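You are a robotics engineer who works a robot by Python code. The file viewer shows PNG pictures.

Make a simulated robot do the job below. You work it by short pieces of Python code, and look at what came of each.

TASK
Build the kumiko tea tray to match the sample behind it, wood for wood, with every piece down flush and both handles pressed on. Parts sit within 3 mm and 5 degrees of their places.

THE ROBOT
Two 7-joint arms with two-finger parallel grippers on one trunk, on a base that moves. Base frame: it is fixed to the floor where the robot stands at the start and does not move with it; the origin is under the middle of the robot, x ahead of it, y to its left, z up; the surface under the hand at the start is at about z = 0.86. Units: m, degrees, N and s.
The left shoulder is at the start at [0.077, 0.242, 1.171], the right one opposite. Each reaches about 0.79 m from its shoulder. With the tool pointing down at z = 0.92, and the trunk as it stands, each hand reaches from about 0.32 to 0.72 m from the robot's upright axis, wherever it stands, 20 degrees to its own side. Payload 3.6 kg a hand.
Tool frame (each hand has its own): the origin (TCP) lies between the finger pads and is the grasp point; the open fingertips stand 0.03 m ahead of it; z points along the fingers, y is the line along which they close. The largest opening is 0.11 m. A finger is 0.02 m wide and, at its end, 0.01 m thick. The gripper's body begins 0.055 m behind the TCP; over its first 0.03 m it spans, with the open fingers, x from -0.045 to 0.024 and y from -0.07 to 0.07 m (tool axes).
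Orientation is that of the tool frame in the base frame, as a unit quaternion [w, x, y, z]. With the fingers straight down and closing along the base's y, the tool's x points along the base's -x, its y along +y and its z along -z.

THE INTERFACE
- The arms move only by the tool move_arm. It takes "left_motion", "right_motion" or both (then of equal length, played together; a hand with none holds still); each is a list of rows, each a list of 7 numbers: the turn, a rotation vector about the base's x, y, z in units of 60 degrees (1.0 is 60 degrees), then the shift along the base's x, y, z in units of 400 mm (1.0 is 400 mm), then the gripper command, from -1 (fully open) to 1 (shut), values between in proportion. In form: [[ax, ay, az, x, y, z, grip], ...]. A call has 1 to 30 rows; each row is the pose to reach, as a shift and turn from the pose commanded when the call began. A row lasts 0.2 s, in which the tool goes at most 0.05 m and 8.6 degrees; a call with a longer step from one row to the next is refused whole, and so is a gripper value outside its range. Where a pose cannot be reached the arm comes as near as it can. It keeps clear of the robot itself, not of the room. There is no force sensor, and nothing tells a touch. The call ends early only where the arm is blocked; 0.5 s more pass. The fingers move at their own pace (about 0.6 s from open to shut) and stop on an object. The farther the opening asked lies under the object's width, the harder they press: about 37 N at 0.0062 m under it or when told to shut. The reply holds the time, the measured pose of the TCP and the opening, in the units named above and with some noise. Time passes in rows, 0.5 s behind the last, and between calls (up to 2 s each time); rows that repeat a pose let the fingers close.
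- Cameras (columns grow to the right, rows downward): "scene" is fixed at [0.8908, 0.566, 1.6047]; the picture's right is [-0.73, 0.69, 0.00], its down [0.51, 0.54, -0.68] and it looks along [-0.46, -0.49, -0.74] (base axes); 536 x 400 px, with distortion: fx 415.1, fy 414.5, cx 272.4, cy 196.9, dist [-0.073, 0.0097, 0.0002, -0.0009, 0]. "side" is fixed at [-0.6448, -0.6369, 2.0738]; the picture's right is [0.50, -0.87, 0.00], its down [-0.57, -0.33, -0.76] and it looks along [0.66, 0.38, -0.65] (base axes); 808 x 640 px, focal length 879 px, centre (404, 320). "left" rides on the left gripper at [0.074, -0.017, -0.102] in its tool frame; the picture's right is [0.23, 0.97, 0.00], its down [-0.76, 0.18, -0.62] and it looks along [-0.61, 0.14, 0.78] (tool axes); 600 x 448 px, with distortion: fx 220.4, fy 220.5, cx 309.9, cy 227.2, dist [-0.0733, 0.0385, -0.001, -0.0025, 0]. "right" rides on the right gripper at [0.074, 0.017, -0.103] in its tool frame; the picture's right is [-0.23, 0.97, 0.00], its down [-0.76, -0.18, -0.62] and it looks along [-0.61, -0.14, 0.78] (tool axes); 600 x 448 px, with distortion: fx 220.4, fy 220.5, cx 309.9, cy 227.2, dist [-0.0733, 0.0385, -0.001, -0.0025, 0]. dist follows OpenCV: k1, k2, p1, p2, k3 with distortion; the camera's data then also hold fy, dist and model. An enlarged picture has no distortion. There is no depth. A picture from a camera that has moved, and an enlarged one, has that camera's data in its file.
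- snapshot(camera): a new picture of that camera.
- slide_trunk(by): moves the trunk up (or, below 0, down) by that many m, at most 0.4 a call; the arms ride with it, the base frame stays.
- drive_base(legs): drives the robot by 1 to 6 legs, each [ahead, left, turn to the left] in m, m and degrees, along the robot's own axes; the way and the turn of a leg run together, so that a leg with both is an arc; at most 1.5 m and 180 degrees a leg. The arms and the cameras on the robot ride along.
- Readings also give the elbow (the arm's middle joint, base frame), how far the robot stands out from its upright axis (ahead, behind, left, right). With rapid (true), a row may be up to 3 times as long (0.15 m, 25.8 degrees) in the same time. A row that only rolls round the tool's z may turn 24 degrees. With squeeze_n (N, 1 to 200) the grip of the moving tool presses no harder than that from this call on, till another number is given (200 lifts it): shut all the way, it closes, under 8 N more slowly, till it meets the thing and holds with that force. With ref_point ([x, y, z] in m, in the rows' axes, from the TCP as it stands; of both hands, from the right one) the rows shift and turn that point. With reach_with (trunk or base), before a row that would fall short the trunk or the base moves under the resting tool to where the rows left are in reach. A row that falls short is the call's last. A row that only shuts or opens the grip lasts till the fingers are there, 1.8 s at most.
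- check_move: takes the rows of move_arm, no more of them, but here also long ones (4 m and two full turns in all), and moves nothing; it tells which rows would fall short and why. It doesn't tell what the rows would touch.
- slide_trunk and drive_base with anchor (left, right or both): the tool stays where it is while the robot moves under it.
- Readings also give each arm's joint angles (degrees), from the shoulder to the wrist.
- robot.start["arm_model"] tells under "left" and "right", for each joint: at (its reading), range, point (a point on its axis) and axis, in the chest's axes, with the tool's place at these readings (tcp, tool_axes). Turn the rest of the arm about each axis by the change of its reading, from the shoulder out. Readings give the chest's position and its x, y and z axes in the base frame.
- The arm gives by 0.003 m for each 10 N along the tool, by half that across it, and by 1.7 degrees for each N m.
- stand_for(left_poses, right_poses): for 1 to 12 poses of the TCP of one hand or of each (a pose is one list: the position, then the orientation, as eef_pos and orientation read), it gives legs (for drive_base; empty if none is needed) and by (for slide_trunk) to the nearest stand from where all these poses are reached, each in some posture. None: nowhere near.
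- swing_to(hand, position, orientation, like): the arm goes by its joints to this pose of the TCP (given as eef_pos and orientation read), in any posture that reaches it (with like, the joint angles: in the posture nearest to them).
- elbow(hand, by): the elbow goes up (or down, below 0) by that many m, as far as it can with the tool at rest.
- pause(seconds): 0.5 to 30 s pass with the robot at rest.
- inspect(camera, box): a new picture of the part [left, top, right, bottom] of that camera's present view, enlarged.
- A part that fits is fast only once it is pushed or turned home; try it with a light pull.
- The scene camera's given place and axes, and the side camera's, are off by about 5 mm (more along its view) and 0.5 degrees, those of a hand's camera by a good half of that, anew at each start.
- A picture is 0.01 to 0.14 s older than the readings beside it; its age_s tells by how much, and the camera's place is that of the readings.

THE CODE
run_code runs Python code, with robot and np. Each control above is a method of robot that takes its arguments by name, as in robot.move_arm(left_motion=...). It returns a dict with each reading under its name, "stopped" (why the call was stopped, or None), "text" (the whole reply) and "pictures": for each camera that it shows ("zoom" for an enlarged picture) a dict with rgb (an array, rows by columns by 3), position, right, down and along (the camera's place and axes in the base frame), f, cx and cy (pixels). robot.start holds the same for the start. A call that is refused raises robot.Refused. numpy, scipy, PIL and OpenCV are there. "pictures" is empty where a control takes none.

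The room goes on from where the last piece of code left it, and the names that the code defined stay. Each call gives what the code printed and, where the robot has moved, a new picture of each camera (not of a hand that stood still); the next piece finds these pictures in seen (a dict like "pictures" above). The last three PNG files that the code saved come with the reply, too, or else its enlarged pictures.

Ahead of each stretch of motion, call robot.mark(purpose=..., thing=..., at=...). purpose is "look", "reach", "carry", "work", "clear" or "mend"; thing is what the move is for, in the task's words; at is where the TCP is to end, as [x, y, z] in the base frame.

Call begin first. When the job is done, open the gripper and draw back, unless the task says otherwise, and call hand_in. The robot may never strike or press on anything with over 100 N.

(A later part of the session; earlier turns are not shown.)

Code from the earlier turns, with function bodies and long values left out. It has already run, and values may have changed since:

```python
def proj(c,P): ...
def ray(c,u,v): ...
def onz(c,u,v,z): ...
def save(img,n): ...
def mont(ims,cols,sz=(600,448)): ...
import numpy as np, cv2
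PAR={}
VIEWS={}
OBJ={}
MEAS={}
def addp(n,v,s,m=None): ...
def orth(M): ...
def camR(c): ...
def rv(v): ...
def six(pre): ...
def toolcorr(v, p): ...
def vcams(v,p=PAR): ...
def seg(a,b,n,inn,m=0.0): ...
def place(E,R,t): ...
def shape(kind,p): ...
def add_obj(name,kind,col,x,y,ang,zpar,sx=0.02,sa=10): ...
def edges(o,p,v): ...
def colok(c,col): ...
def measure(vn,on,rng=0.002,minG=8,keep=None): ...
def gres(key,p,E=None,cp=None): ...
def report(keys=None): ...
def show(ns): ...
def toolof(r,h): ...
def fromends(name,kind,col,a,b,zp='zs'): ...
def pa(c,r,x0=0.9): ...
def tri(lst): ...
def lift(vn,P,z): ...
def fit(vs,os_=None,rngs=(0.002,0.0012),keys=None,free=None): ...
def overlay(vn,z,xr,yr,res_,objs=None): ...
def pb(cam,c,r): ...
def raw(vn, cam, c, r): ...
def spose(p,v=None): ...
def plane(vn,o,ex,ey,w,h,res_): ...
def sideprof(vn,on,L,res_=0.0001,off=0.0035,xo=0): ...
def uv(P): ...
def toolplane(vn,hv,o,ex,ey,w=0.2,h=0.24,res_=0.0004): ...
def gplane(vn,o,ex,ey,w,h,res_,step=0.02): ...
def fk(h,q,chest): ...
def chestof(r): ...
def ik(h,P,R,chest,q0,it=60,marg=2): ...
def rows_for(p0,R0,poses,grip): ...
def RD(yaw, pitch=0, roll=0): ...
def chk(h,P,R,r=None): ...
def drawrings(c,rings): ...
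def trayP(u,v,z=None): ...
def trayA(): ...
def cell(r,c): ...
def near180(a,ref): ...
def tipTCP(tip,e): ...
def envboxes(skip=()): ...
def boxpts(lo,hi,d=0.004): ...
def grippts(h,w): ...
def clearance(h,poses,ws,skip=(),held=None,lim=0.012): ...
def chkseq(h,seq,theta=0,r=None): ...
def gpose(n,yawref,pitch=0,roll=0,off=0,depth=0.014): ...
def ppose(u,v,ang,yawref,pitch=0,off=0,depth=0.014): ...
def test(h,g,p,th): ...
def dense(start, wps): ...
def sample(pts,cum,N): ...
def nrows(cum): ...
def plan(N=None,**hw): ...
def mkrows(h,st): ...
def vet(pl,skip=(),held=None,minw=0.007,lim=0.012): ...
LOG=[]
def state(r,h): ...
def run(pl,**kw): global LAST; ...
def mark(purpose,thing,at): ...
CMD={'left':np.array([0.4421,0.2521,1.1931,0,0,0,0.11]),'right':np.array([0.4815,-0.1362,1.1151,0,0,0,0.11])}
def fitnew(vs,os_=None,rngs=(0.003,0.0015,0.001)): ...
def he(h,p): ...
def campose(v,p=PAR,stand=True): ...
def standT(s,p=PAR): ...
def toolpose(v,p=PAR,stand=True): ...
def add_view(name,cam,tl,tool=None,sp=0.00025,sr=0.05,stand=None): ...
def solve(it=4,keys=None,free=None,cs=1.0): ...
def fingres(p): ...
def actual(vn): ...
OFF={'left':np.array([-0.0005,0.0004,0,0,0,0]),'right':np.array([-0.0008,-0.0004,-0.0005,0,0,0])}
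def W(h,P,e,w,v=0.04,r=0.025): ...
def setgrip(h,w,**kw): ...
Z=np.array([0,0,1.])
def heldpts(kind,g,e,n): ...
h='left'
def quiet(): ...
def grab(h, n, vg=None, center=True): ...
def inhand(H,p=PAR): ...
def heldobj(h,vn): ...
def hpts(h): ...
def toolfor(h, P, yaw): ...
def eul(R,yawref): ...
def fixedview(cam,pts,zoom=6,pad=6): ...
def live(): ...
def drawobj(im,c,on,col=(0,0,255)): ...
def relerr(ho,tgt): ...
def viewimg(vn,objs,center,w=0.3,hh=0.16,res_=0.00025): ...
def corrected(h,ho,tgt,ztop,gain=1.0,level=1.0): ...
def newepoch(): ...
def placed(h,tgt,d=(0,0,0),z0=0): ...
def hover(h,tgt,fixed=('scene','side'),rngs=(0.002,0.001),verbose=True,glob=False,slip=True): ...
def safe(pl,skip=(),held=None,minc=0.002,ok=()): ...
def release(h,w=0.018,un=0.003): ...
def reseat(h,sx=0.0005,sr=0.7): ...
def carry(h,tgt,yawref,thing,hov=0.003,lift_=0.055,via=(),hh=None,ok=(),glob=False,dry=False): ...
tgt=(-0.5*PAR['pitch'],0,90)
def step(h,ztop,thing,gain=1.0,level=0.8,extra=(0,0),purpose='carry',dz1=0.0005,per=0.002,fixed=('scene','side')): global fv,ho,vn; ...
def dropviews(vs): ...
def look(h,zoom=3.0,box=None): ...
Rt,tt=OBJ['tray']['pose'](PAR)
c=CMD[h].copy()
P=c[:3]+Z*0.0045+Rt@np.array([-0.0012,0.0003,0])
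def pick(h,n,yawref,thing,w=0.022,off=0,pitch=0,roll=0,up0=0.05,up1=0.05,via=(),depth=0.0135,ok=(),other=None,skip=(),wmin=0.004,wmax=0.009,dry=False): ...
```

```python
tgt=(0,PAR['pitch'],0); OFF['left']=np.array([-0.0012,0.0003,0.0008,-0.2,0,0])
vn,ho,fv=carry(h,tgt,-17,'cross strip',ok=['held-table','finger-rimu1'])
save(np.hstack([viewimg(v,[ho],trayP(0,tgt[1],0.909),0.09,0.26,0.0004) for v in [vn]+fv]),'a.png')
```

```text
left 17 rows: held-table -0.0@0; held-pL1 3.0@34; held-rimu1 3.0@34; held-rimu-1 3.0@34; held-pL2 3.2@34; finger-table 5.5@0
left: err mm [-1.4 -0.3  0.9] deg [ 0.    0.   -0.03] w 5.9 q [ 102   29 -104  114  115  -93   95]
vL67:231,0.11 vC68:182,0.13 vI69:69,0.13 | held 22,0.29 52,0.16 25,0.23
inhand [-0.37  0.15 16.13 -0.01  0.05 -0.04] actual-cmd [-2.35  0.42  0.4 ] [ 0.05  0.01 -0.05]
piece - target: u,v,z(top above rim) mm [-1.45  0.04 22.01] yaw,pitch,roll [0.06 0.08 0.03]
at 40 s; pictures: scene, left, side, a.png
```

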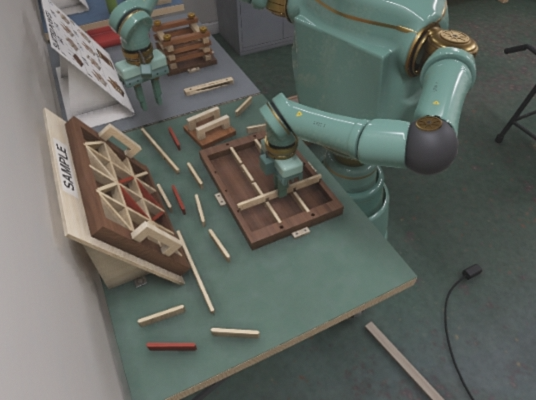

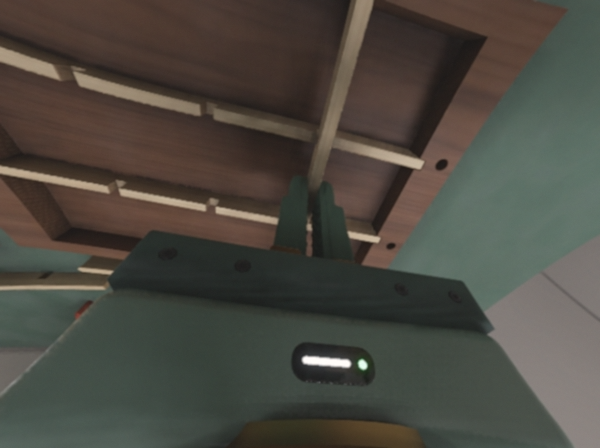

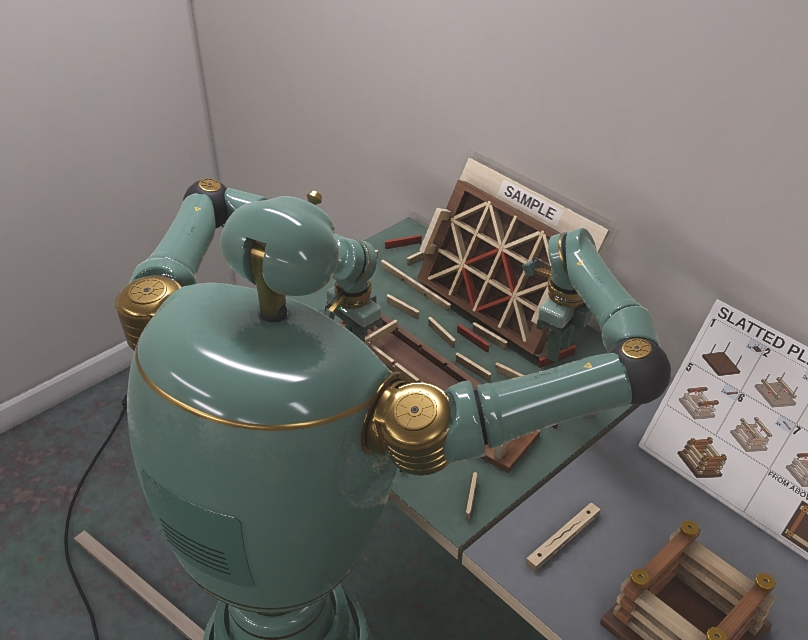

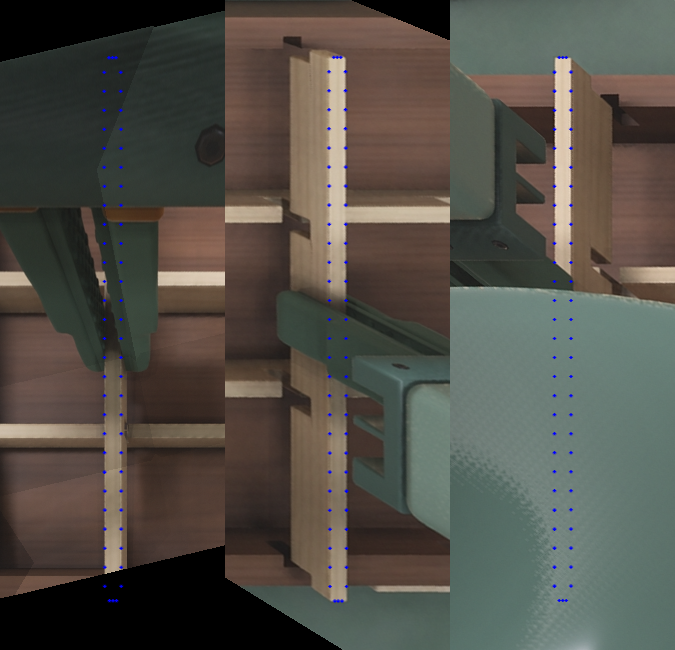

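```python
step(h,0.015,'cross strip',gain=0.85); quiet()
```

```text
left: err mm [ 0.2 -0.6  1. ] deg [ 0.12 -0.19  0.02] w 5.9 q [ 101   29 -104  113  114  -93   95]
vL71:218,0.11 vC72:187,0.14 vI73:76,0.11 | held 25,0.22 52,0.17 25,0.18
inhand [-0.48  0.16 16.06 -0.01  0.19 -0.03] actual-cmd [-1.07 -0.17  0.91] [ 0.11 -0.11 -0.02]
piece - target: u,v,z(top above rim) mm [ 1.33 -0.11 15.58] yaw,pitch,roll [0.02 0.06 0.11]
at 41 s; pictures: scene, left, side, q.png
```

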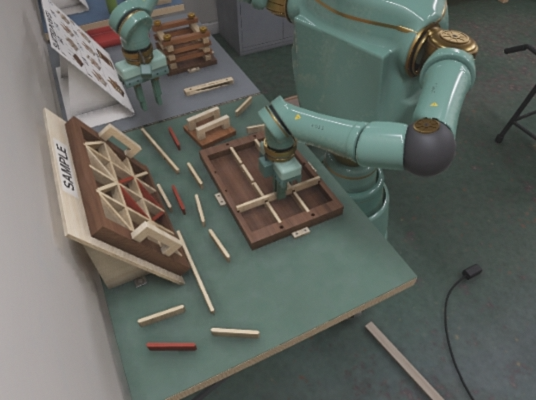

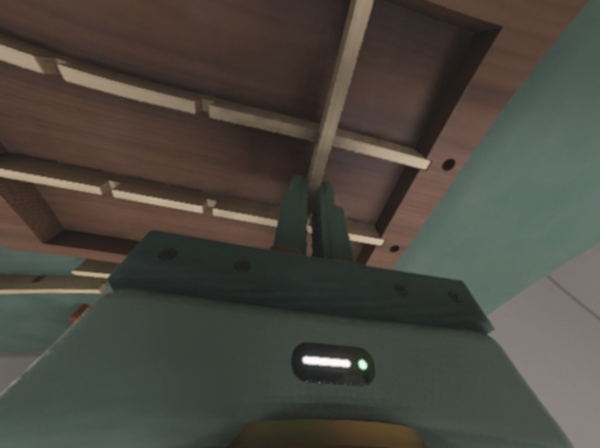

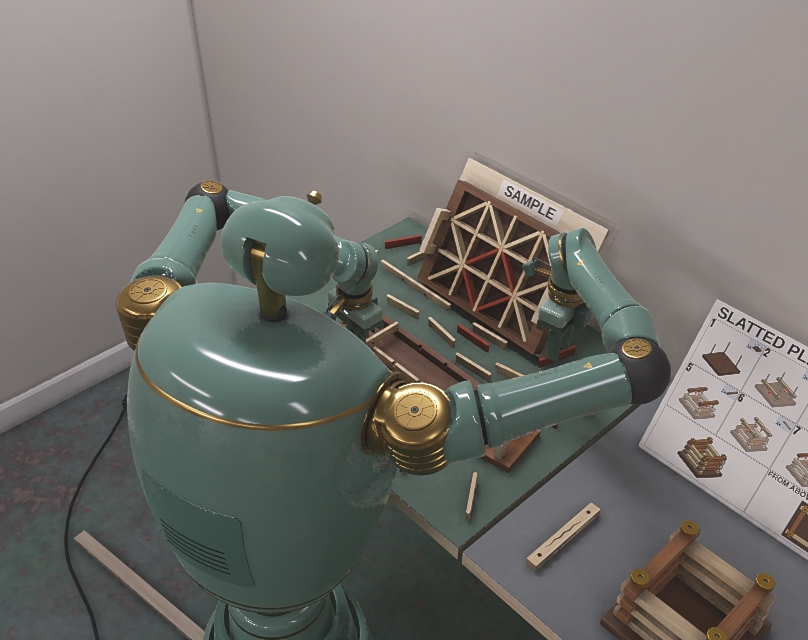

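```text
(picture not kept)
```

```python
A=np.array([[*r['right_eef_pos'],*r['right_joint angles']] for c,r in LOG]); print('idle right std',np.round(A[:,:3].std(0)*1000,2),np.round(A[:,3:].std(0),2)); print(np.round((A[:,:3]-A[:,:3].mean(0)).T*1000,1))
vmap={}
for n,v in VIEWS.items():
    if v['cam']=='left' and any(k[0]==n for k in MEAS):
        for i,(c,r) in enumerate(LOG):
            if np.allclose(r['left_eef_pos'],v['tool'][0],atol=1e-6): vmap[i]=n
prev=None
for i,(c,r) in enumerate(LOG):
    c=c['left']; q=np.array(r['left_joint angles']); P,R=toolof(r,'left'); s=''
    if i in vmap: P,R=toolpose(vmap[i]); s='*'
    pf=fk('left',q,chestof(r))[0]
    if prev is not None: print(i,'t%.1f'%r['clock'],'dcmd',np.round((c[:3]-prev[0][:3])*1000,1),'dq',np.round(q-prev[1],1),'err',np.round((P-c[:3])*1000,1),np.round(np.degrees(cv2.Rodrigues(R@RD(*c[3:6]).T)[0].ravel()),2),s,'fk',np.round((pf-P)*1000,1),np.round(r['chest position'],4))
    prev=(c,q)
```

```text
idle right std [0.4  1.   0.13] [0.03 0.02 0.   0.02 0.   0.04 0.  ]
[[-0.5 -0.2 -0.2 -0.2 -0.2 -0.3 -0.3  0.  -1.5  0.1  0.3  0.3  0.3  0.3  0.1 -0.1  0.3  0.2 -0.3  0.2  0.3  0.3  0.3  0.3  0.5]
 [ 1.3  1.5  1.5  1.5  1.4  1.4  1.4  1.4  0.7 -0.7 -0.6 -0.6 -0.7 -0.8 -0.8 -0.9 -0.5 -0.6 -0.5 -1.  -0.8 -0.7 -0.8 -0.7 -0.7]
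 [-0.2  0.   0.   0.   0.   0.   0.  -0.2  0.3  0.2  0.  -0.1 -0.1 -0.1  0.   0.  -0.1 -0.1  0.2 -0.2  0.  -0.1 -0.2 -0.1 -0.3]]
1 t6.6 dcmd [  0.    1.  -59.1] dq [-7.3 -0.8 -0.3 -2.  -8.3  6.4 -3.1] err [-0.9 -0.3  1.1] [-0.02 -0.11  0.05]  fk [-0.   0.8  0.7] [0.0585 0.0002 1.1752]
2 t7.2 dcmd [0. 0. 0.] dq [0.  0.  0.  0.  0.  0.  0.1] err [-0.7  0.1  0.7] [ 0.1  -0.1   0.08] * fk [-0.2  0.4  1.1] [0.0585 0.0002 1.1752]
3 t10.8 dcmd [ -92.5 -215.8   33.1] dq [ -2.3 -26.6   7.2   8.5   2.9 -13.  -46.6] err [-2.5 -0.6  0.9] [-0.11  0.08  0.34] * fk [0.5 0.5 1.6] [0.0585 0.0001 1.1752]
4 t11.5 dcmd [ 2.   1.  -4.3] dq [-0.6  0.   0.  -0.6 -0.6  0.1 -1.3] err [-2.2 -0.2  1.2] [-0.19  0.26  0.14] * fk [ 0.4 -0.2  1.4] [0.0585 0.0001 1.1752]
5 t12.8 dcmd [-0.3 -0.3 -3.8] dq [-0.4  0.1 -0.3  0.2 -1.1  0.3  0.2] err [-1.7  0.4  1.1] [0.02 0.01 0.11] * fk [0.6 0.3 1.3] [ 0.0584 -0.      1.1752]
6 t14.0 dcmd [-0.8 -0.8 -5. ] dq [-0.7 -0.1  0.  -0.3 -0.8  0.5 -0.4] err [-1.   0.8  1.7] [-0.25  0.1   0.14] * fk [ 0.6 -0.5  1.2] [ 0.0585 -0.      1.1752]
7 t14.9 dcmd [-0.8 -0.4 -8. ] dq [-1.6  0.   0.5  0.1 -1.4 -0.5  0.3] err [-1.   0.7  2.4] [-0.33  0.01  0.17] * fk [ 0.2 -0.2  1.1] [ 0.0588 -0.      1.1751]
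8 t15.7 dcmd [ 0.   0.1 -9.5] dq [-0.8 -0.1 -0.2 -0.6 -0.9  0.4 -0.6] err [-1.5  0.9  5.6] [-0.28  0.03  0.08]  fk [-0.5  0.6  1.4] [0.0563 0.001  1.1751]
9 t16.5 dcmd [0. 0. 3.] dq [-0.1 -0.1 -0.1  0.1 -0.2  0.1  0.2] err [-0.6 -0.9  2.3] [-0.28  0.03  0.08]  fk [-1.3  0.1 -0.4] [ 0.0577 -0.0005  1.1744]
10 t20.6 dcmd [ 78.  311.2  -6.5] dq [ 7.3 39.8 -8.8 -5.5  2.  14.5 55. ] err [-0.9 -0.3  0.2] [ 0.11 -0.   -0.21]  fk [-0.8 -0.1 -0.1] [ 0.0578 -0.0004  1.1745]
11 t21.2 dcmd [0. 0. 0.] dq [ 0.1 -0.1  0.  -0.2  0.2 -0.1  0. ] err [-0.5 -0.  -0.4] [ 0.01  0.02 -0.15] * fk [-0.4 -0.4  1.2] [ 0.0579 -0.0004  1.1745]
12 t25.5 dcmd [-145.6 -289.5   28.5] dq [ -3.7 -34.8   6.5  23.2   0.6 -14.8 -42.1] err [-0.8  0.   0.6] [-0.15  0.07  0.34] * fk [-0.3 -0.6  0.7] [ 0.0578 -0.0005  1.1747]
13 t26.7 dcmd [-1.1  0.6 -4.6] dq [-0.3 -0.1 -0.4  0.3 -0.8  0.   0. ] err [-1.3  0.3  1.1] [-0.03 -0.05 -0.03] * fk [-0.2 -1.1  1.7] [ 0.0578 -0.0006  1.1747]
14 t27.8 dcmd [  0.3  -0.3 -10.4] dq [-1.1 -0.5 -1.  -0.8 -1.6  0.3  0.3] err [-1.6 -0.3  1.8] [ 0.58 -0.34  0.22] * fk [-0.3 -0.7  0.3] [ 0.0575 -0.0006  1.1747]
15 t28.7 dcmd [ 0.5  0.2 -1.5] dq [-0.3  0.3  0.1 -0.1 -0.2  0.2 -0.6] err [-2.   0.   1.6] [ 0.37 -0.07  0.34] * fk [ 0.1 -0.3  0.8] [ 0.0574 -0.0007  1.1747]
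16 t29.3 dcmd [ 0.7 -0.2  2. ] dq [-0.2  0.3  0.3  0.1  0.   0.3 -0.5] err [-1.9  0.7 -0.2] [-0.06  0.15  0.38] * fk [-0.6 -0.4  0.7] [ 0.0578 -0.0003  1.1746]
17 t30.3 dcmd [-0.2  0.1 -4. ] dq [-1.2  0.9  0.7  0.2 -1.2  0.9 -1.4] err [-1.4  0.8  1.2] [0.16 0.09 0.19] * fk [-0.5 -0.6  0.6] [ 0.0577 -0.0004  1.1746]
18 t31.1 dcmd [-0.4 -0.1 -8. ] dq [-0.8  0.2  0.1 -0.1 -1.1  0.6 -0.5] err [-1.1  0.4  5.4] [-0.31  0.08  0.14] * fk [-1.  -1.7  0.7] [ 0.0566 -0.0011  1.1744]
19 t31.8 dcmd [-1.1  0.6  4.5] dq [ 0.2  0.2 -0.1  0.3  0.   0.   0.2] err [-0.3  0.3  1. ] [-0.35  0.04  0.11] * fk [ 0.4 -0.2  1.6] [ 0.0582 -0.0005  1.1749]
20 t32.5 dcmd [0. 0. 0.] dq [-0.2  0.1 -0.1  0.2 -0.1  0.1  0.1] err [-1.3  1.1  1.2] [-0.35 -0.09  0.33]  fk [-0.3 -0.3  0.1] [ 0.0582 -0.0003  1.1749]
21 t35.2 dcmd [193.2  15.8  -5.8] dq [ -1.6  -9.3   9.2 -47.1   1.2  -2.3 -37.5] err [-0.6  0.7  1. ] [-0.09 -0.07  0.02]  fk [-0.6  0.   1.1] [ 0.0581 -0.0002  1.1754]
22 t35.7 dcmd [0. 0. 0.] dq [0.  0.1 0.  0.1 0.1 0.  0. ] err [-2.   1.3  0.8] [-0.14 -0.02  0.05] * fk [ 0.3 -0.3  1.3] [ 0.0581 -0.0003  1.1754]
23 t39.6 dcmd [-137.4   41.6   30.1] dq [ 16.   16.7 -18.8  42.8   4.3  13.3 110.6] err [-2.4  0.4  0.4] [ 0.05  0.01 -0.05] * fk [ 0.9 -0.3  1.3] [ 0.0583 -0.0001  1.1747]
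24 t40.9 dcmd [ 1.2 -0.4 -7. ] dq [-0.9 -0.4 -0.3 -0.6 -1.2  0.4 -0.1] err [-1.1 -0.2  0.9] [ 0.11 -0.11 -0.02] * fk [-0.1 -0.3  0.6] [ 0.0585 -0.0001  1.1747]
at 41 s; pictures: none, as the robot has not moved
```

```python
def rel(h,steps,thing,purpose='carry',meas=True,**kw):
    # steps: (du,dv,dz) in mm in tray axes (+ optional dyaw,dpitch), each from the present command
    global vn,ho,fv
    Rt,_=OBJ['tray']['pose'](PAR); c=CMD[h].copy(); st=[]
    for s in steps:
        s=list(s)+[0]*(5-len(s)); st.append([*(c[:3]+Rt@np.array(s[:3])/1000),c[3]+s[3],c[4]+s[4],c[5],c[6]])
    mark(purpose,thing,st[-1][:3]); run({h:np.array(st)})
    if meas: vn,ho,fv=hover(h,tgt,**kw)
rel(h,[(-0.5,0.1,-3),(-0.6,0.1,-6),(-0.9,0.1,-7.5),(-1.4,0.1,-8),(-1.9,0.1,-8.5)],'cross strip'); quiet()
```

```text
left: err mm [-0.8  0.1  0.2] deg [-0.09 -0.04 -0.1 ] w 5.9 q [ 100   29 -104  113  112  -92   95]
vL75:209,0.10 vC76:195,0.14 vI77:73,0.16 | held 25,0.23 51,0.13 25,0.18
inhand [-0.47  0.11 16.   -0.01  0.23 -0.03] actual-cmd [-0.52  0.17  0.15] [ 0.05 -0.05 -0.11]
piece - target: u,v,z(top above rim) mm [-0.21  0.34  6.38] yaw,pitch,roll [-0.04  0.14  0.03]
at 42 s; pictures: scene, left, side, q.png
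```

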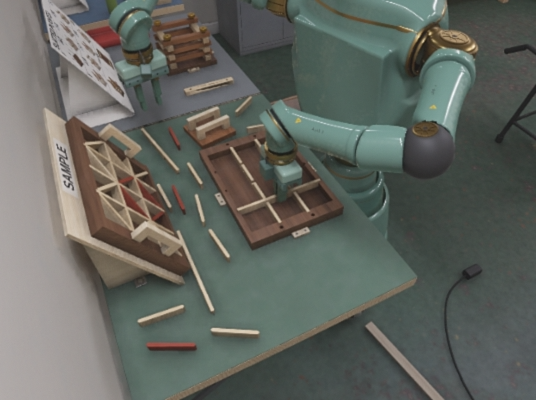

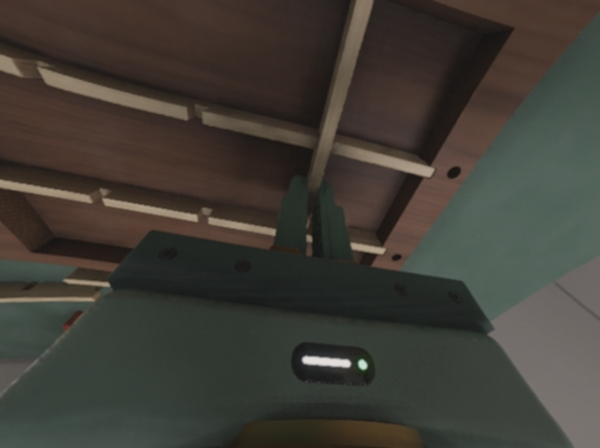

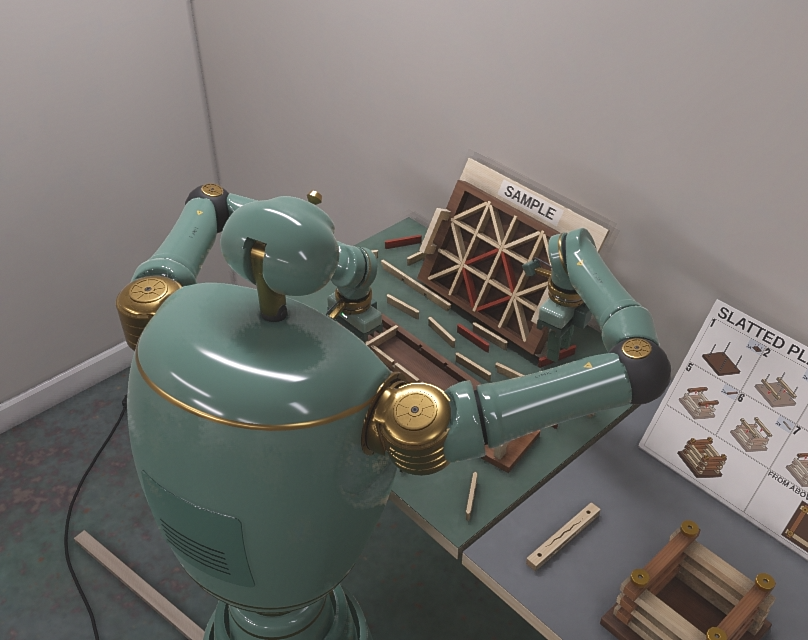

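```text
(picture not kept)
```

```python
rel(h,[(0.1,-0.3,-3),(0.2,-0.3,-7),(0.2,-0.3,-10.5)],'cross strip','work'); show(['pL2.u','pL2.v','pL1.u','pL1.v','pL1.z','pL2.z']); quiet()
```

```text
left: err mm [-0.9  1.1  4.2] deg [ 0.01 -0.17  0.02] w 5.9 q [  99   28 -104  112  111  -92   95]
vL79:207,0.10 vC80:200,0.15 vI81:76,0.15 | held 25,0.18 53,0.08 24,0.13
inhand [-0.47  0.11 16.03 -0.    0.15 -0.05] actual-cmd [-0.93  0.11  4.14] [ 0.15 -0.11 -0.04]
piece - target: u,v,z(top above rim) mm [-0.2  -0.15 -0.16] yaw,pitch,roll [-0.03  0.04  0.15]
pL2.u=35.75(0.07)  pL2.v=-0.03(0.10)  pL1.u=-36.11(0.09)  pL1.v=-0.02(0.10)  pL1.z=-0.18(0.11)  pL2.z=-0.19(0.07)
at 43 s; pictures: scene, left, side, q.png
```

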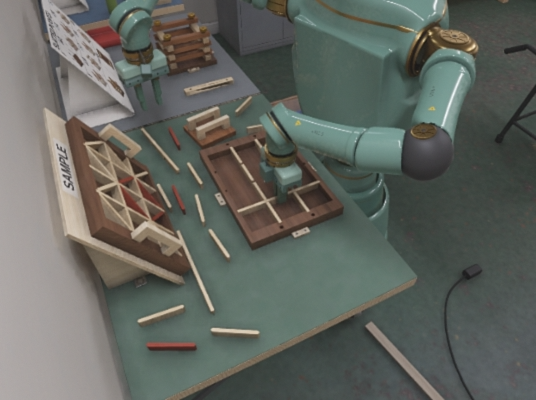

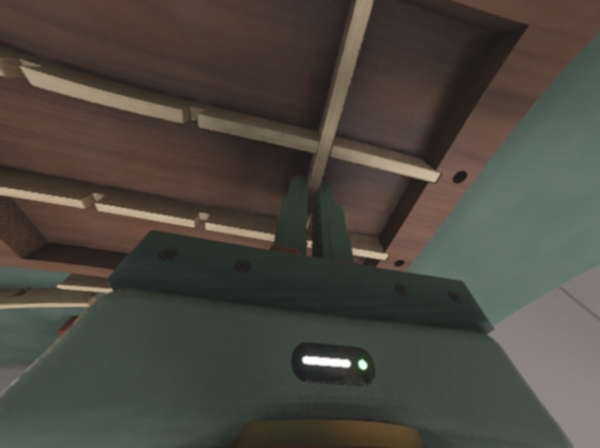

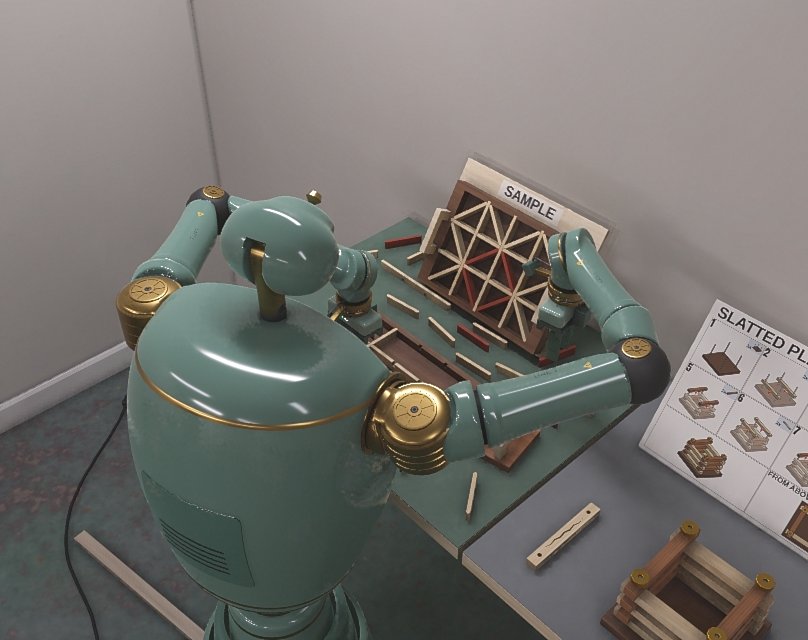

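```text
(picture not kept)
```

```python
placed(h,tgt); mark('clear','cross strip',CMD[h][:3]+Z*0.05); release(h)
c=CMD['left']; wl=[(c[:3]+Z*0.06,c[3:6],0.018,0.025,0.03),(np.array([0.60,0.33,0.985]),(-95,0,0),0.02,0.045)]
h='right'; OFF['right']=np.array([-0.001,-0.001,0.0003,0,0,0])
pick(h,'CC',-97,'second cross strip',w=0.03,up0=0,other={'left':wl},skip=['pCA']); quiet()
```

```text
left: err mm [-0.8  0.2  1.5] deg [ 0.02 -0.06  0.02] w 17.8 q [  99   29 -104  113  111  -92   95]
right 14 rows: finger-table 5.5@28
left 14 rows: finger-floor 5.5@0
right: err mm [0.  0.3 1.4] deg [ 0.01  0.16 -0.05] w 30.2 q [  98   46 -104   92 -118   90  -64]
left: err mm [-0.8  0.5 -1. ] deg [0.01 0.32 0.22] w 20.0 q [  95   42  -81   69  124 -116  -30]
right: err mm [0.4 0.3 1.9] deg [ 0.01  0.16 -0.05] w 5.7 q [  98   46 -104   92 -118   90  -64]
grasp actual-cmd [-0.09  0.46  1.41] [ 0.05  0.23 -0.05]
in hand [-1.6 -0.7 17.6]
at 47 s; pictures: scene, right, left, side, q.png
```

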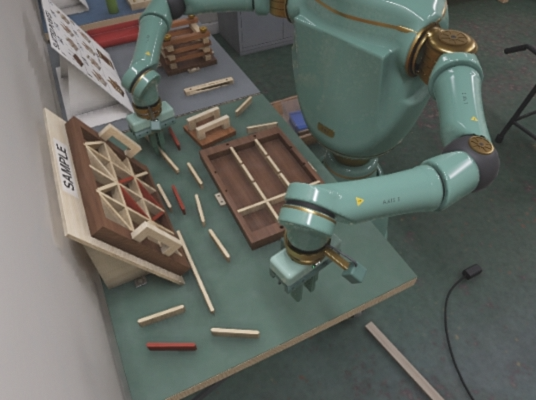

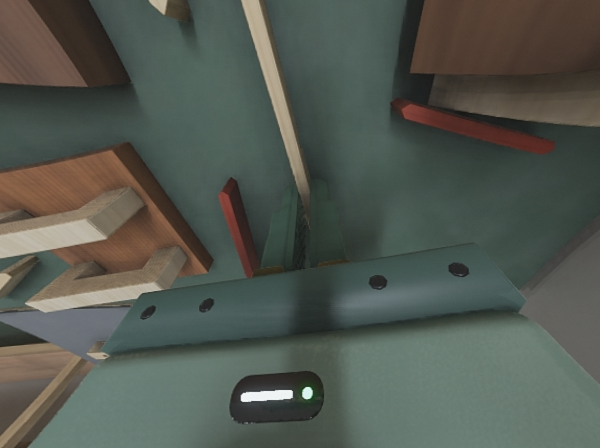

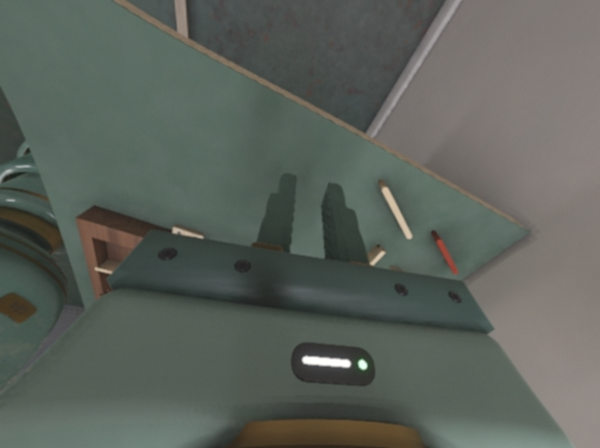

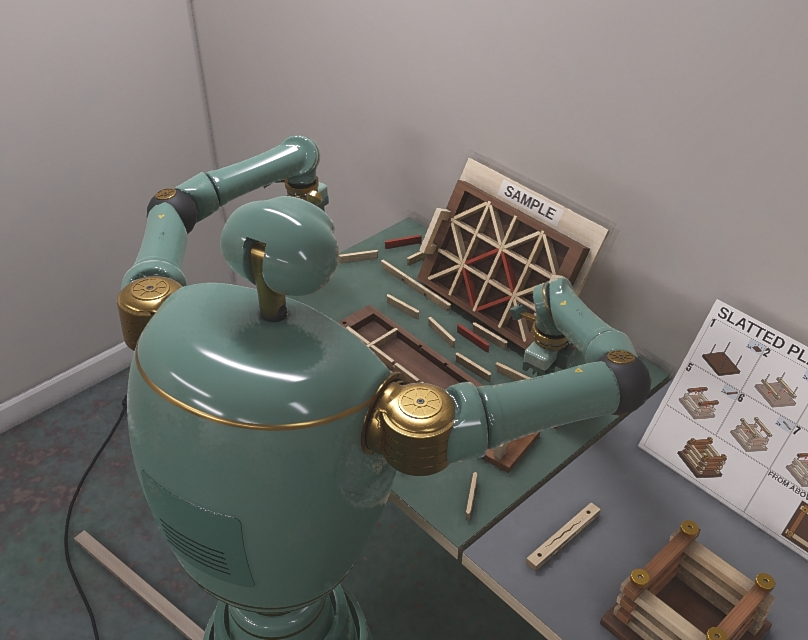

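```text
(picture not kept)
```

```python
tgt=(0,-PAR['pitch'],0); OFF['right']=np.array([-0.0005,0.0,0.001,-0.2,0,0])
vn,ho,fv=carry(h,tgt,-17,'second cross strip',lift_=0.07,ok=['held-table'],glob=True)
for v in ['right','wright','heright','heleft']: show(six(v+'.'))
quiet()
```

```text
right 17 rows: held-table -0.4@0; held-rimu1 3.0@34; held-rimu-1 3.0@34; held-pL2 3.2@34; held-pL1 3.2@34; finger-table 6.2@0
right: err mm [-0.6 -0.   1.6] deg [ 0.02  0.11 -0.23] w 5.7 q [ 104   21 -106  118 -119   90  -93]
vR84:262,0.16 vC85:174,0.12 vI86:56,0.23 | held 21,0.18 53,0.21 24,0.25
inhand [-1.66  0.03 17.57 -0.01 -0.14  0.04] actual-cmd [-0.41  0.34  1.75] [-0.04  0.13 -0.19]
piece - target: u,v,z(top above rim) mm [ 0.03  0.25 22.82] yaw,pitch,roll [ 0.1  -0.02 -0.09]
right.x=0.93(0.45)  right.y=-0.33(1.23)  right.z=1.85(1.56)  right.a=-0.11(0.05)  right.b=0.04(0.09)  right.c=-0.05(0.11)
wright.x=-0.09(0.46)  wright.y=2.29(0.47)  wright.z=-0.73(1.93)  wright.a=0.01(0.05)  wright.b=0.00(0.05)  wright.c=0.03(0.12)
heright.x=-0.61(0.22)  heright.y=1.18(0.18)  heright.z=3.19(0.26)  heright.a=-0.06(0.07)  heright.b=0.08(0.06)  heright.c=-0.06(0.06)
heleft.x=0.32(0.12)  heleft.y=-0.36(0.08)  heleft.z=-4.16(0.16)  heleft.a=0.07(0.03)  heleft.b=0.08(0.03)  heleft.c=-0.12(0.03)
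at 51 s; pictures: scene, right, side, q.png
```

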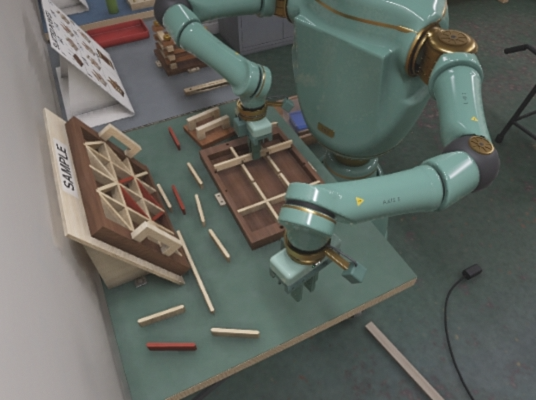

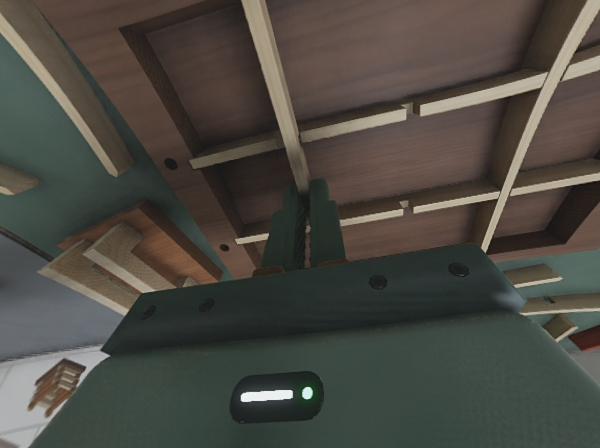

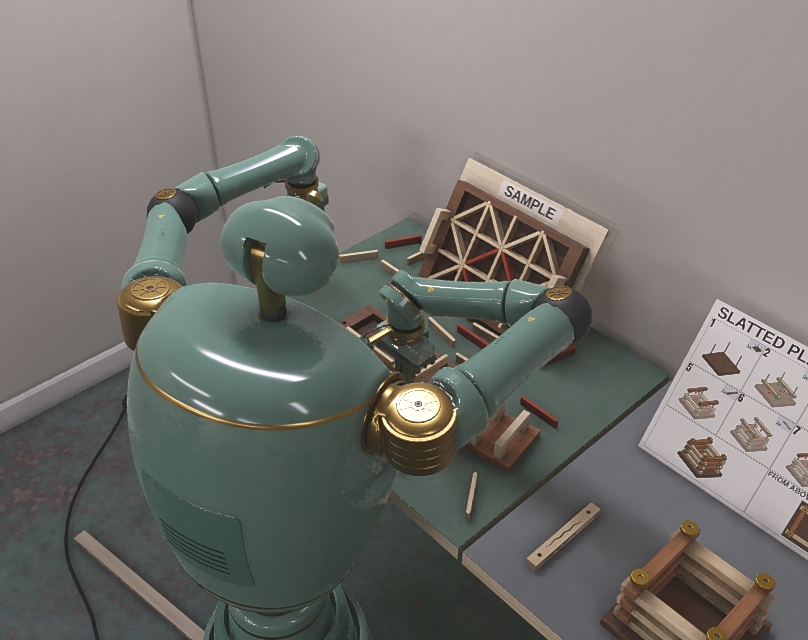

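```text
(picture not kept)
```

```python
step(h,0.016,'second cross strip',gain=0.7,extra=(-0.15,0)); quiet()
```

```text
right: err mm [-0.8  1.6  1.3] deg [-0.06  0.12 -0.16] w 5.7 q [ 103   21 -106  117 -119   90  -93]
vR88:257,0.18 vC89:188,0.14 vI90:65,0.26 | held 21,0.20 52,0.22 22,0.26
inhand [-1.77  0.07 17.53 -0.01 -0.04  0.03] actual-cmd [-0.27  0.78  1.61] [-0.14  0.19 -0.17]
piece - target: u,v,z(top above rim) mm [-0.08  0.39 15.9 ] yaw,pitch,roll [ 0.07  0.12 -0.13]
at 52 s; pictures: scene, right, side, q.png
```

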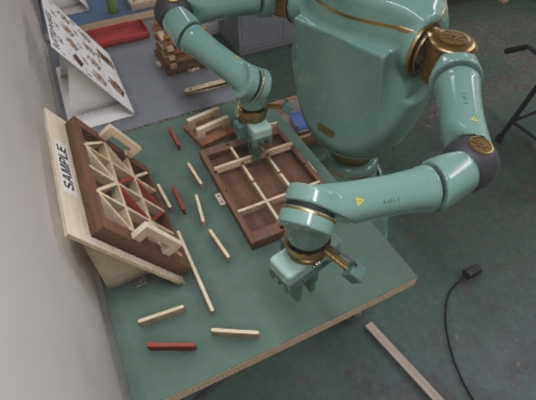

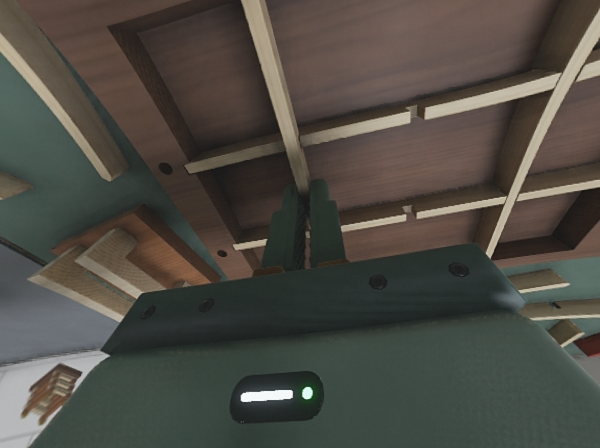

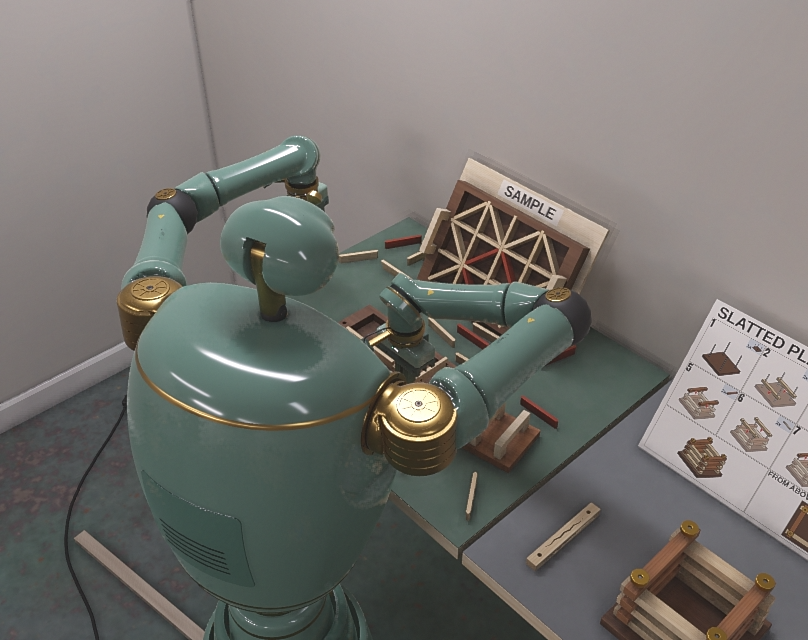

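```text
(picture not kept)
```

```python
rel(h,[(-0.1,-0.6,-2,-0.05),(-0.1,-0.6,-5,-0.05),(-0.1,-0.6,-7.5,-0.05),(-0.1,-0.6,-9.2,-0.05)],'second cross strip'); quiet()
```

```text
right: err mm [ 1.3 -1.4  2. ] deg [ 0.13  0.55 -0.11] w 5.7 q [ 102   21 -107  117 -120   89  -93]
vR92:242,0.23 vC93:193,0.16 vI94:38,0.47 | held 21,0.17 52,0.15 20,0.27
inhand [-1.62  0.04 17.62 -0.01 -0.02 -0.02] actual-cmd [-0.16  0.51  2.47] [ 0.16  0.45 -0.05]
piece - target: u,v,z(top above rim) mm [-0.27 -0.35  7.46] yaw,pitch,roll [0.05 0.48 0.09]
at 54 s; pictures: scene, right, side, q.png
```

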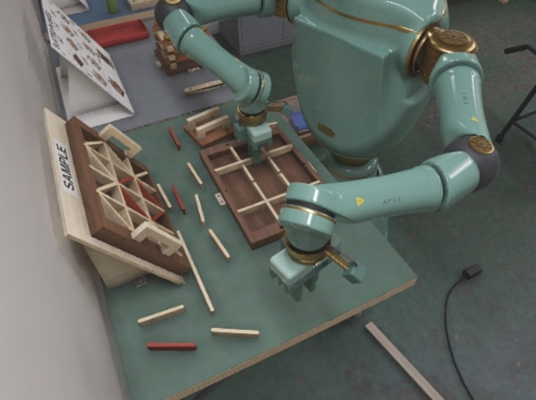

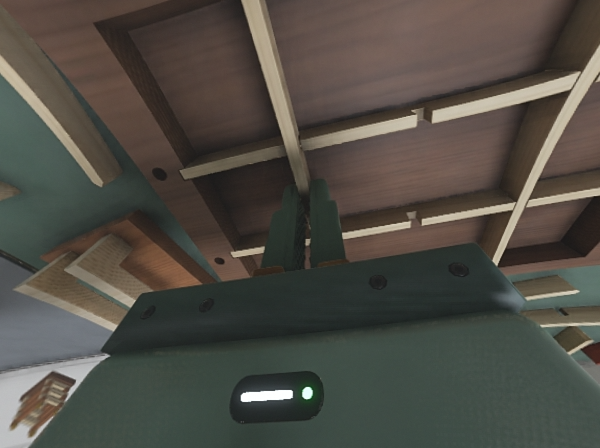

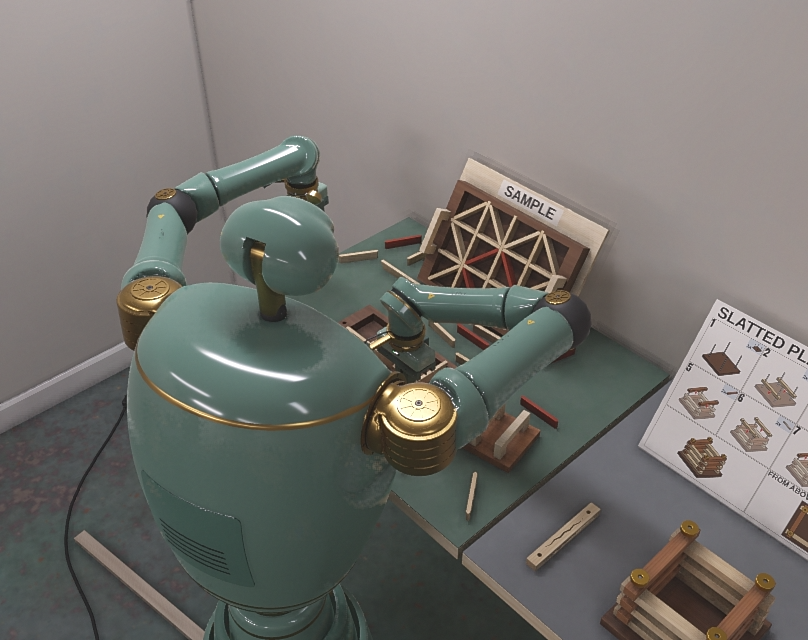

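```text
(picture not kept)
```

```python
rel(h,[(0,0.5,0.3,-0.08),(0,0.5,-1,-0.08),(0,0.4,-2.5,-0.05)],'second cross strip'); quiet()
```

```text
right: err mm [-0.   0.3  1.3] deg [-0.06  0.12  0.05] w 5.7 q [ 102   21 -107  117 -121   88  -92]
vR96:234,0.19 vC97:195,0.12 vI98:42,0.39 | held 21,0.22 53,0.11 24,0.26
inhand [-1.76  0.08 17.51 -0.01  0.05 -0.02] actual-cmd [-0.57  0.29  1.14] [-0.02  0.12 -0.02]
piece - target: u,v,z(top above rim) mm [-0.26 -0.17  3.75] yaw,pitch,roll [0.04 0.18 0.01]
at 54 s; pictures: scene, right, side, q.png
```

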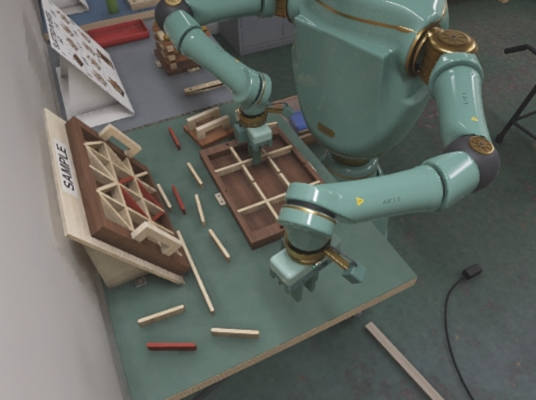

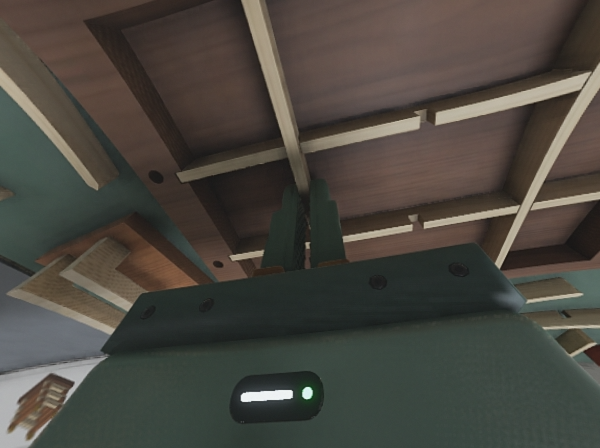

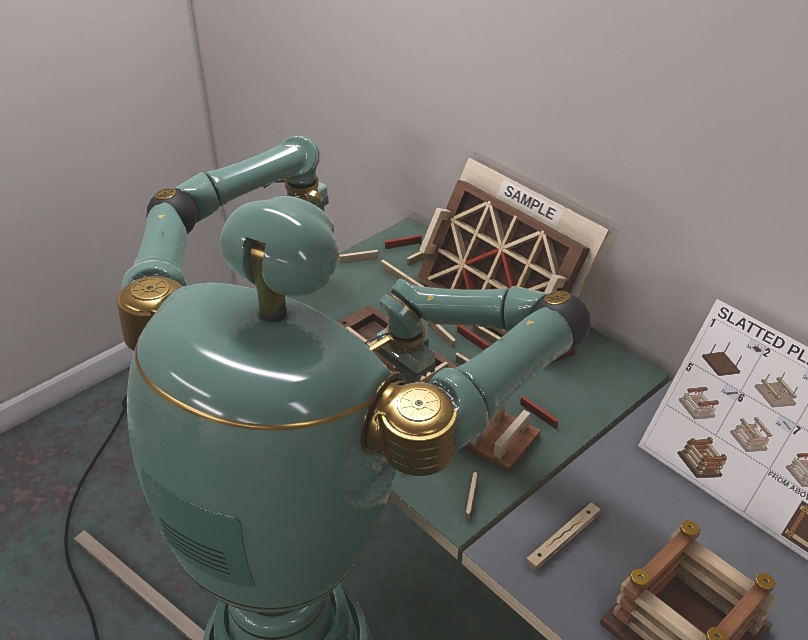

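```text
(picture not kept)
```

```python
rel(h,[(0.05,0.1,-3),(0.1,0.1,-5.5),(0.1,0.1,-7.7)],'second cross strip','work'); quiet()
def endgrip(n,yawref,pitch,ztip=0.0105,side=0.0):
    # fingers on the two ends; tip centre ztip under the top, shifted by side along the tool's horizontal x
    R,t=OBJ[n]['pose'](PAR); yaw=near180(np.degrees(PAR[n+'.c'])+90,yawref); e=(yaw,pitch,0)
    tip=t-Z*ztip-rv([0,0,np.radians(yaw)])[:,0]*side
    return tipTCP(tip,e),e
show(['R4.x','R4.y','R4.c'])
for pitch,side in[(-35,0.001),(-42,0.001),(-42,0.003),(-48,0.002)]:
    g,e=endgrip('R4',-122,pitch,0.0095,side); Rg=RD(*e)
    print(pitch,side,clearance(h,[(g,Rg),(g,Rg),(g-Rg[:,2]*0.02,Rg),(g-Rg[:,2]*0.04,Rg)],[0.106,0.091,0.106,0.106],skip=['R4']))
```

```text
right: err mm [-0.1 -0.2  5.6] deg [ 0.04 -0.01 -0.06] w 5.7 q [ 102   20 -108  117 -121   88  -92]
vR100:232,0.18 vC101:197,0.14 vI102:49,0.36 | held 22,0.17 55,0.09 25,0.28
inhand [-1.75  0.03 17.53 -0.    0.08 -0.02] actual-cmd [-0.72  0.25  4.84] [-0.07 -0.05 -0.09]
piece - target: u,v,z(top above rim) mm [-0.32 -0.21 -0.26] yaw,pitch,roll [0.   0.03 0.01]
R4.x=628.83(0.23)  R4.y=-252.29(0.25)  R4.c=-31.78(0.08)
-35 0.001 finger-table 3.8@0; finger-smp 8.7@1; cam-smph-1 10.1@0
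-42 0.001 finger-table 2.8@0; finger-smp 8.8@1
-42 0.003 finger-table 2.8@0; finger-smp 7.1@1
-48 0.002 finger-table 2.1@0; finger-smp 8.2@1
at 55 s; pictures: scene, right, side, q.png
```

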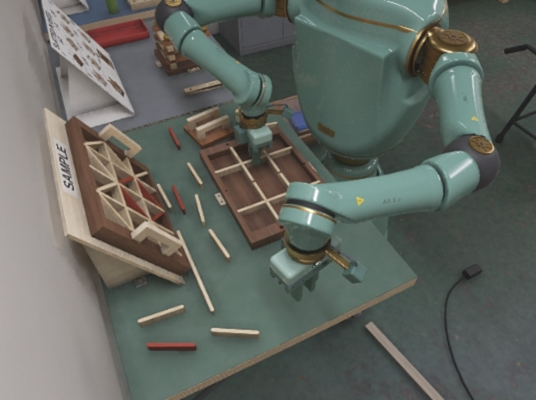

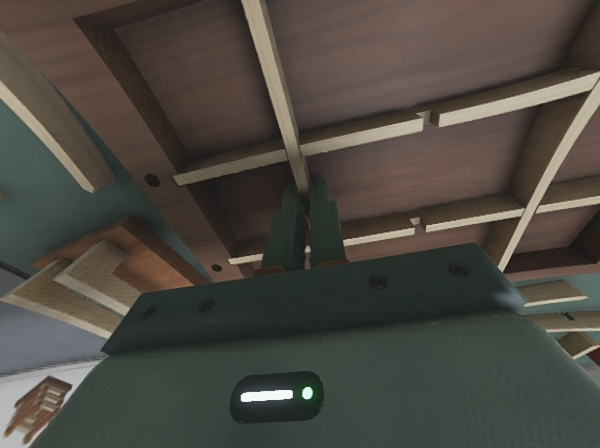

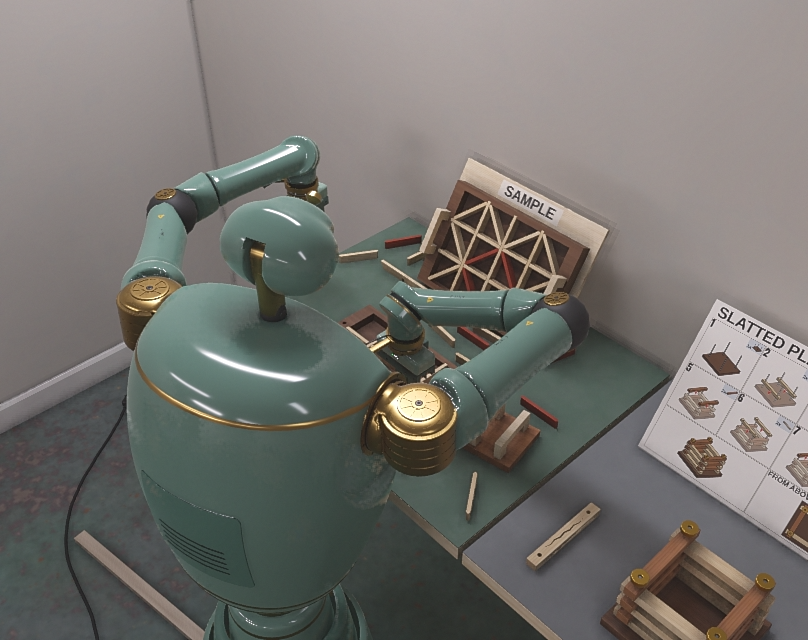

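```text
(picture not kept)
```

```python
cs=robot.start['pictures']['scene']; cd=robot.start['pictures']['side']
def tri2(a,b):
    A=np.zeros((3,3));bb=np.zeros(3)
    for c,(u,v) in((cs,a),(cd,b)):
        d=ray(c,u,v); M=np.eye(3)-np.outer(d,d); A+=M; bb+=M@c['position']
    P=np.linalg.solve(A,bb); return P,np.round(proj(cs,P)-a,1),np.round(proj(cd,P)-b,1)
print(tri2((134,114),(639,445))); print(tri2((50,45),(718,300)))
print(onz(cs,69,124,0.86))
a=robot.inspect(camera='scene',box=[30,0,170,140])['pictures']['zoom']['rgb']; save(a,'a.png')
```

```text
(array([ 0.48975027, -0.4748204 ,  0.85455443]), array([-0.2, -0.1]), array([-0.4,  0.2]))
(array([ 0.63309905, -0.52148854,  1.11575829]), array([0.6, 0.4]), array([ 0.7, -0.7]))
[ 0.65934687 -0.56030272  0.86      ]
at 55 s; pictures: a.png
```

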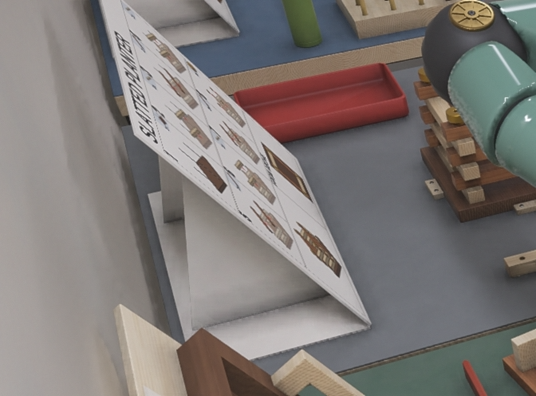

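```python
_env0=envboxes
def envboxes(skip=()):
    B=_env0(skip); Rs,_=spose(PAR); p0=np.array([0.49,-0.475,0.855])
    B['poster']=(Rs,p0+Rs@np.array([0.151,-0.21,-0.02]),np.array([0.151,0.21,0.02])); return B
placed(h,tgt); mark('clear','second cross strip',CMD[h][:3]+Z*0.05); release(h)
OFF['right']=np.array([-0.0004,0.0004,0.0012,0,0,0])
g,e=endgrip('R4',-122,-38,0.009,0.002); ap=-RD(*e)[:,2]; c=CMD[h]
pl=safe(plan(right=[(c[:3]+Z*0.06,c[3:6],0.018,0.025,0.025),W(h,g+ap*0.06+np.array([-0.03,0,0.0]),e,0.108,0.04,0.02),W(h,g+ap*0.03,e,0.108,0.02,0.01),W(h,g,e,0.108,0.012)]),skip=['R4','pCC'])
mark('reach','red diagonal beside the sample',g); run(pl)
vg=look(h); newepoch(); fitnew([vg],rngs=(0.004,0.002,0.001)); print('actual-cmd',*actual(vg)); tp,tR=toolpose(vg); R,t=OBJ['R4']['pose'](PAR)
print('ends in tool',[np.round(tR.T@(t+s*R[:,0]*0.0457-Z*z-tp)*1000,1) for s in(1,-1) for z in(0,0.01)]); quiet()
```

```text
right: err mm [-1.6 -0.6  1.4] deg [-0.07  0.   -0.06] w 18.0 q [ 102   20 -108  117 -121   88  -92]
right 23 rows: finger-table 3.8@46; finger-floor 6.6@0
right: err mm [-0.8  0.5  0.4] deg [0.08 0.22 0.08] w 107.8 q [ 80  49 -83  74 -89  58 -60]
actual-cmd [-0.93 -1.21  1.32] [-0.05  0.34 -0.04]
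ends in tool [array([ 5.4, 45.4, 22.6]), array([-0.7, 45.4, 30.5]), array([  5.1, -46. ,  22.9]), array([ -1. , -46. ,  30.8])]
at 61 s; pictures: scene, right, side, q.png
```

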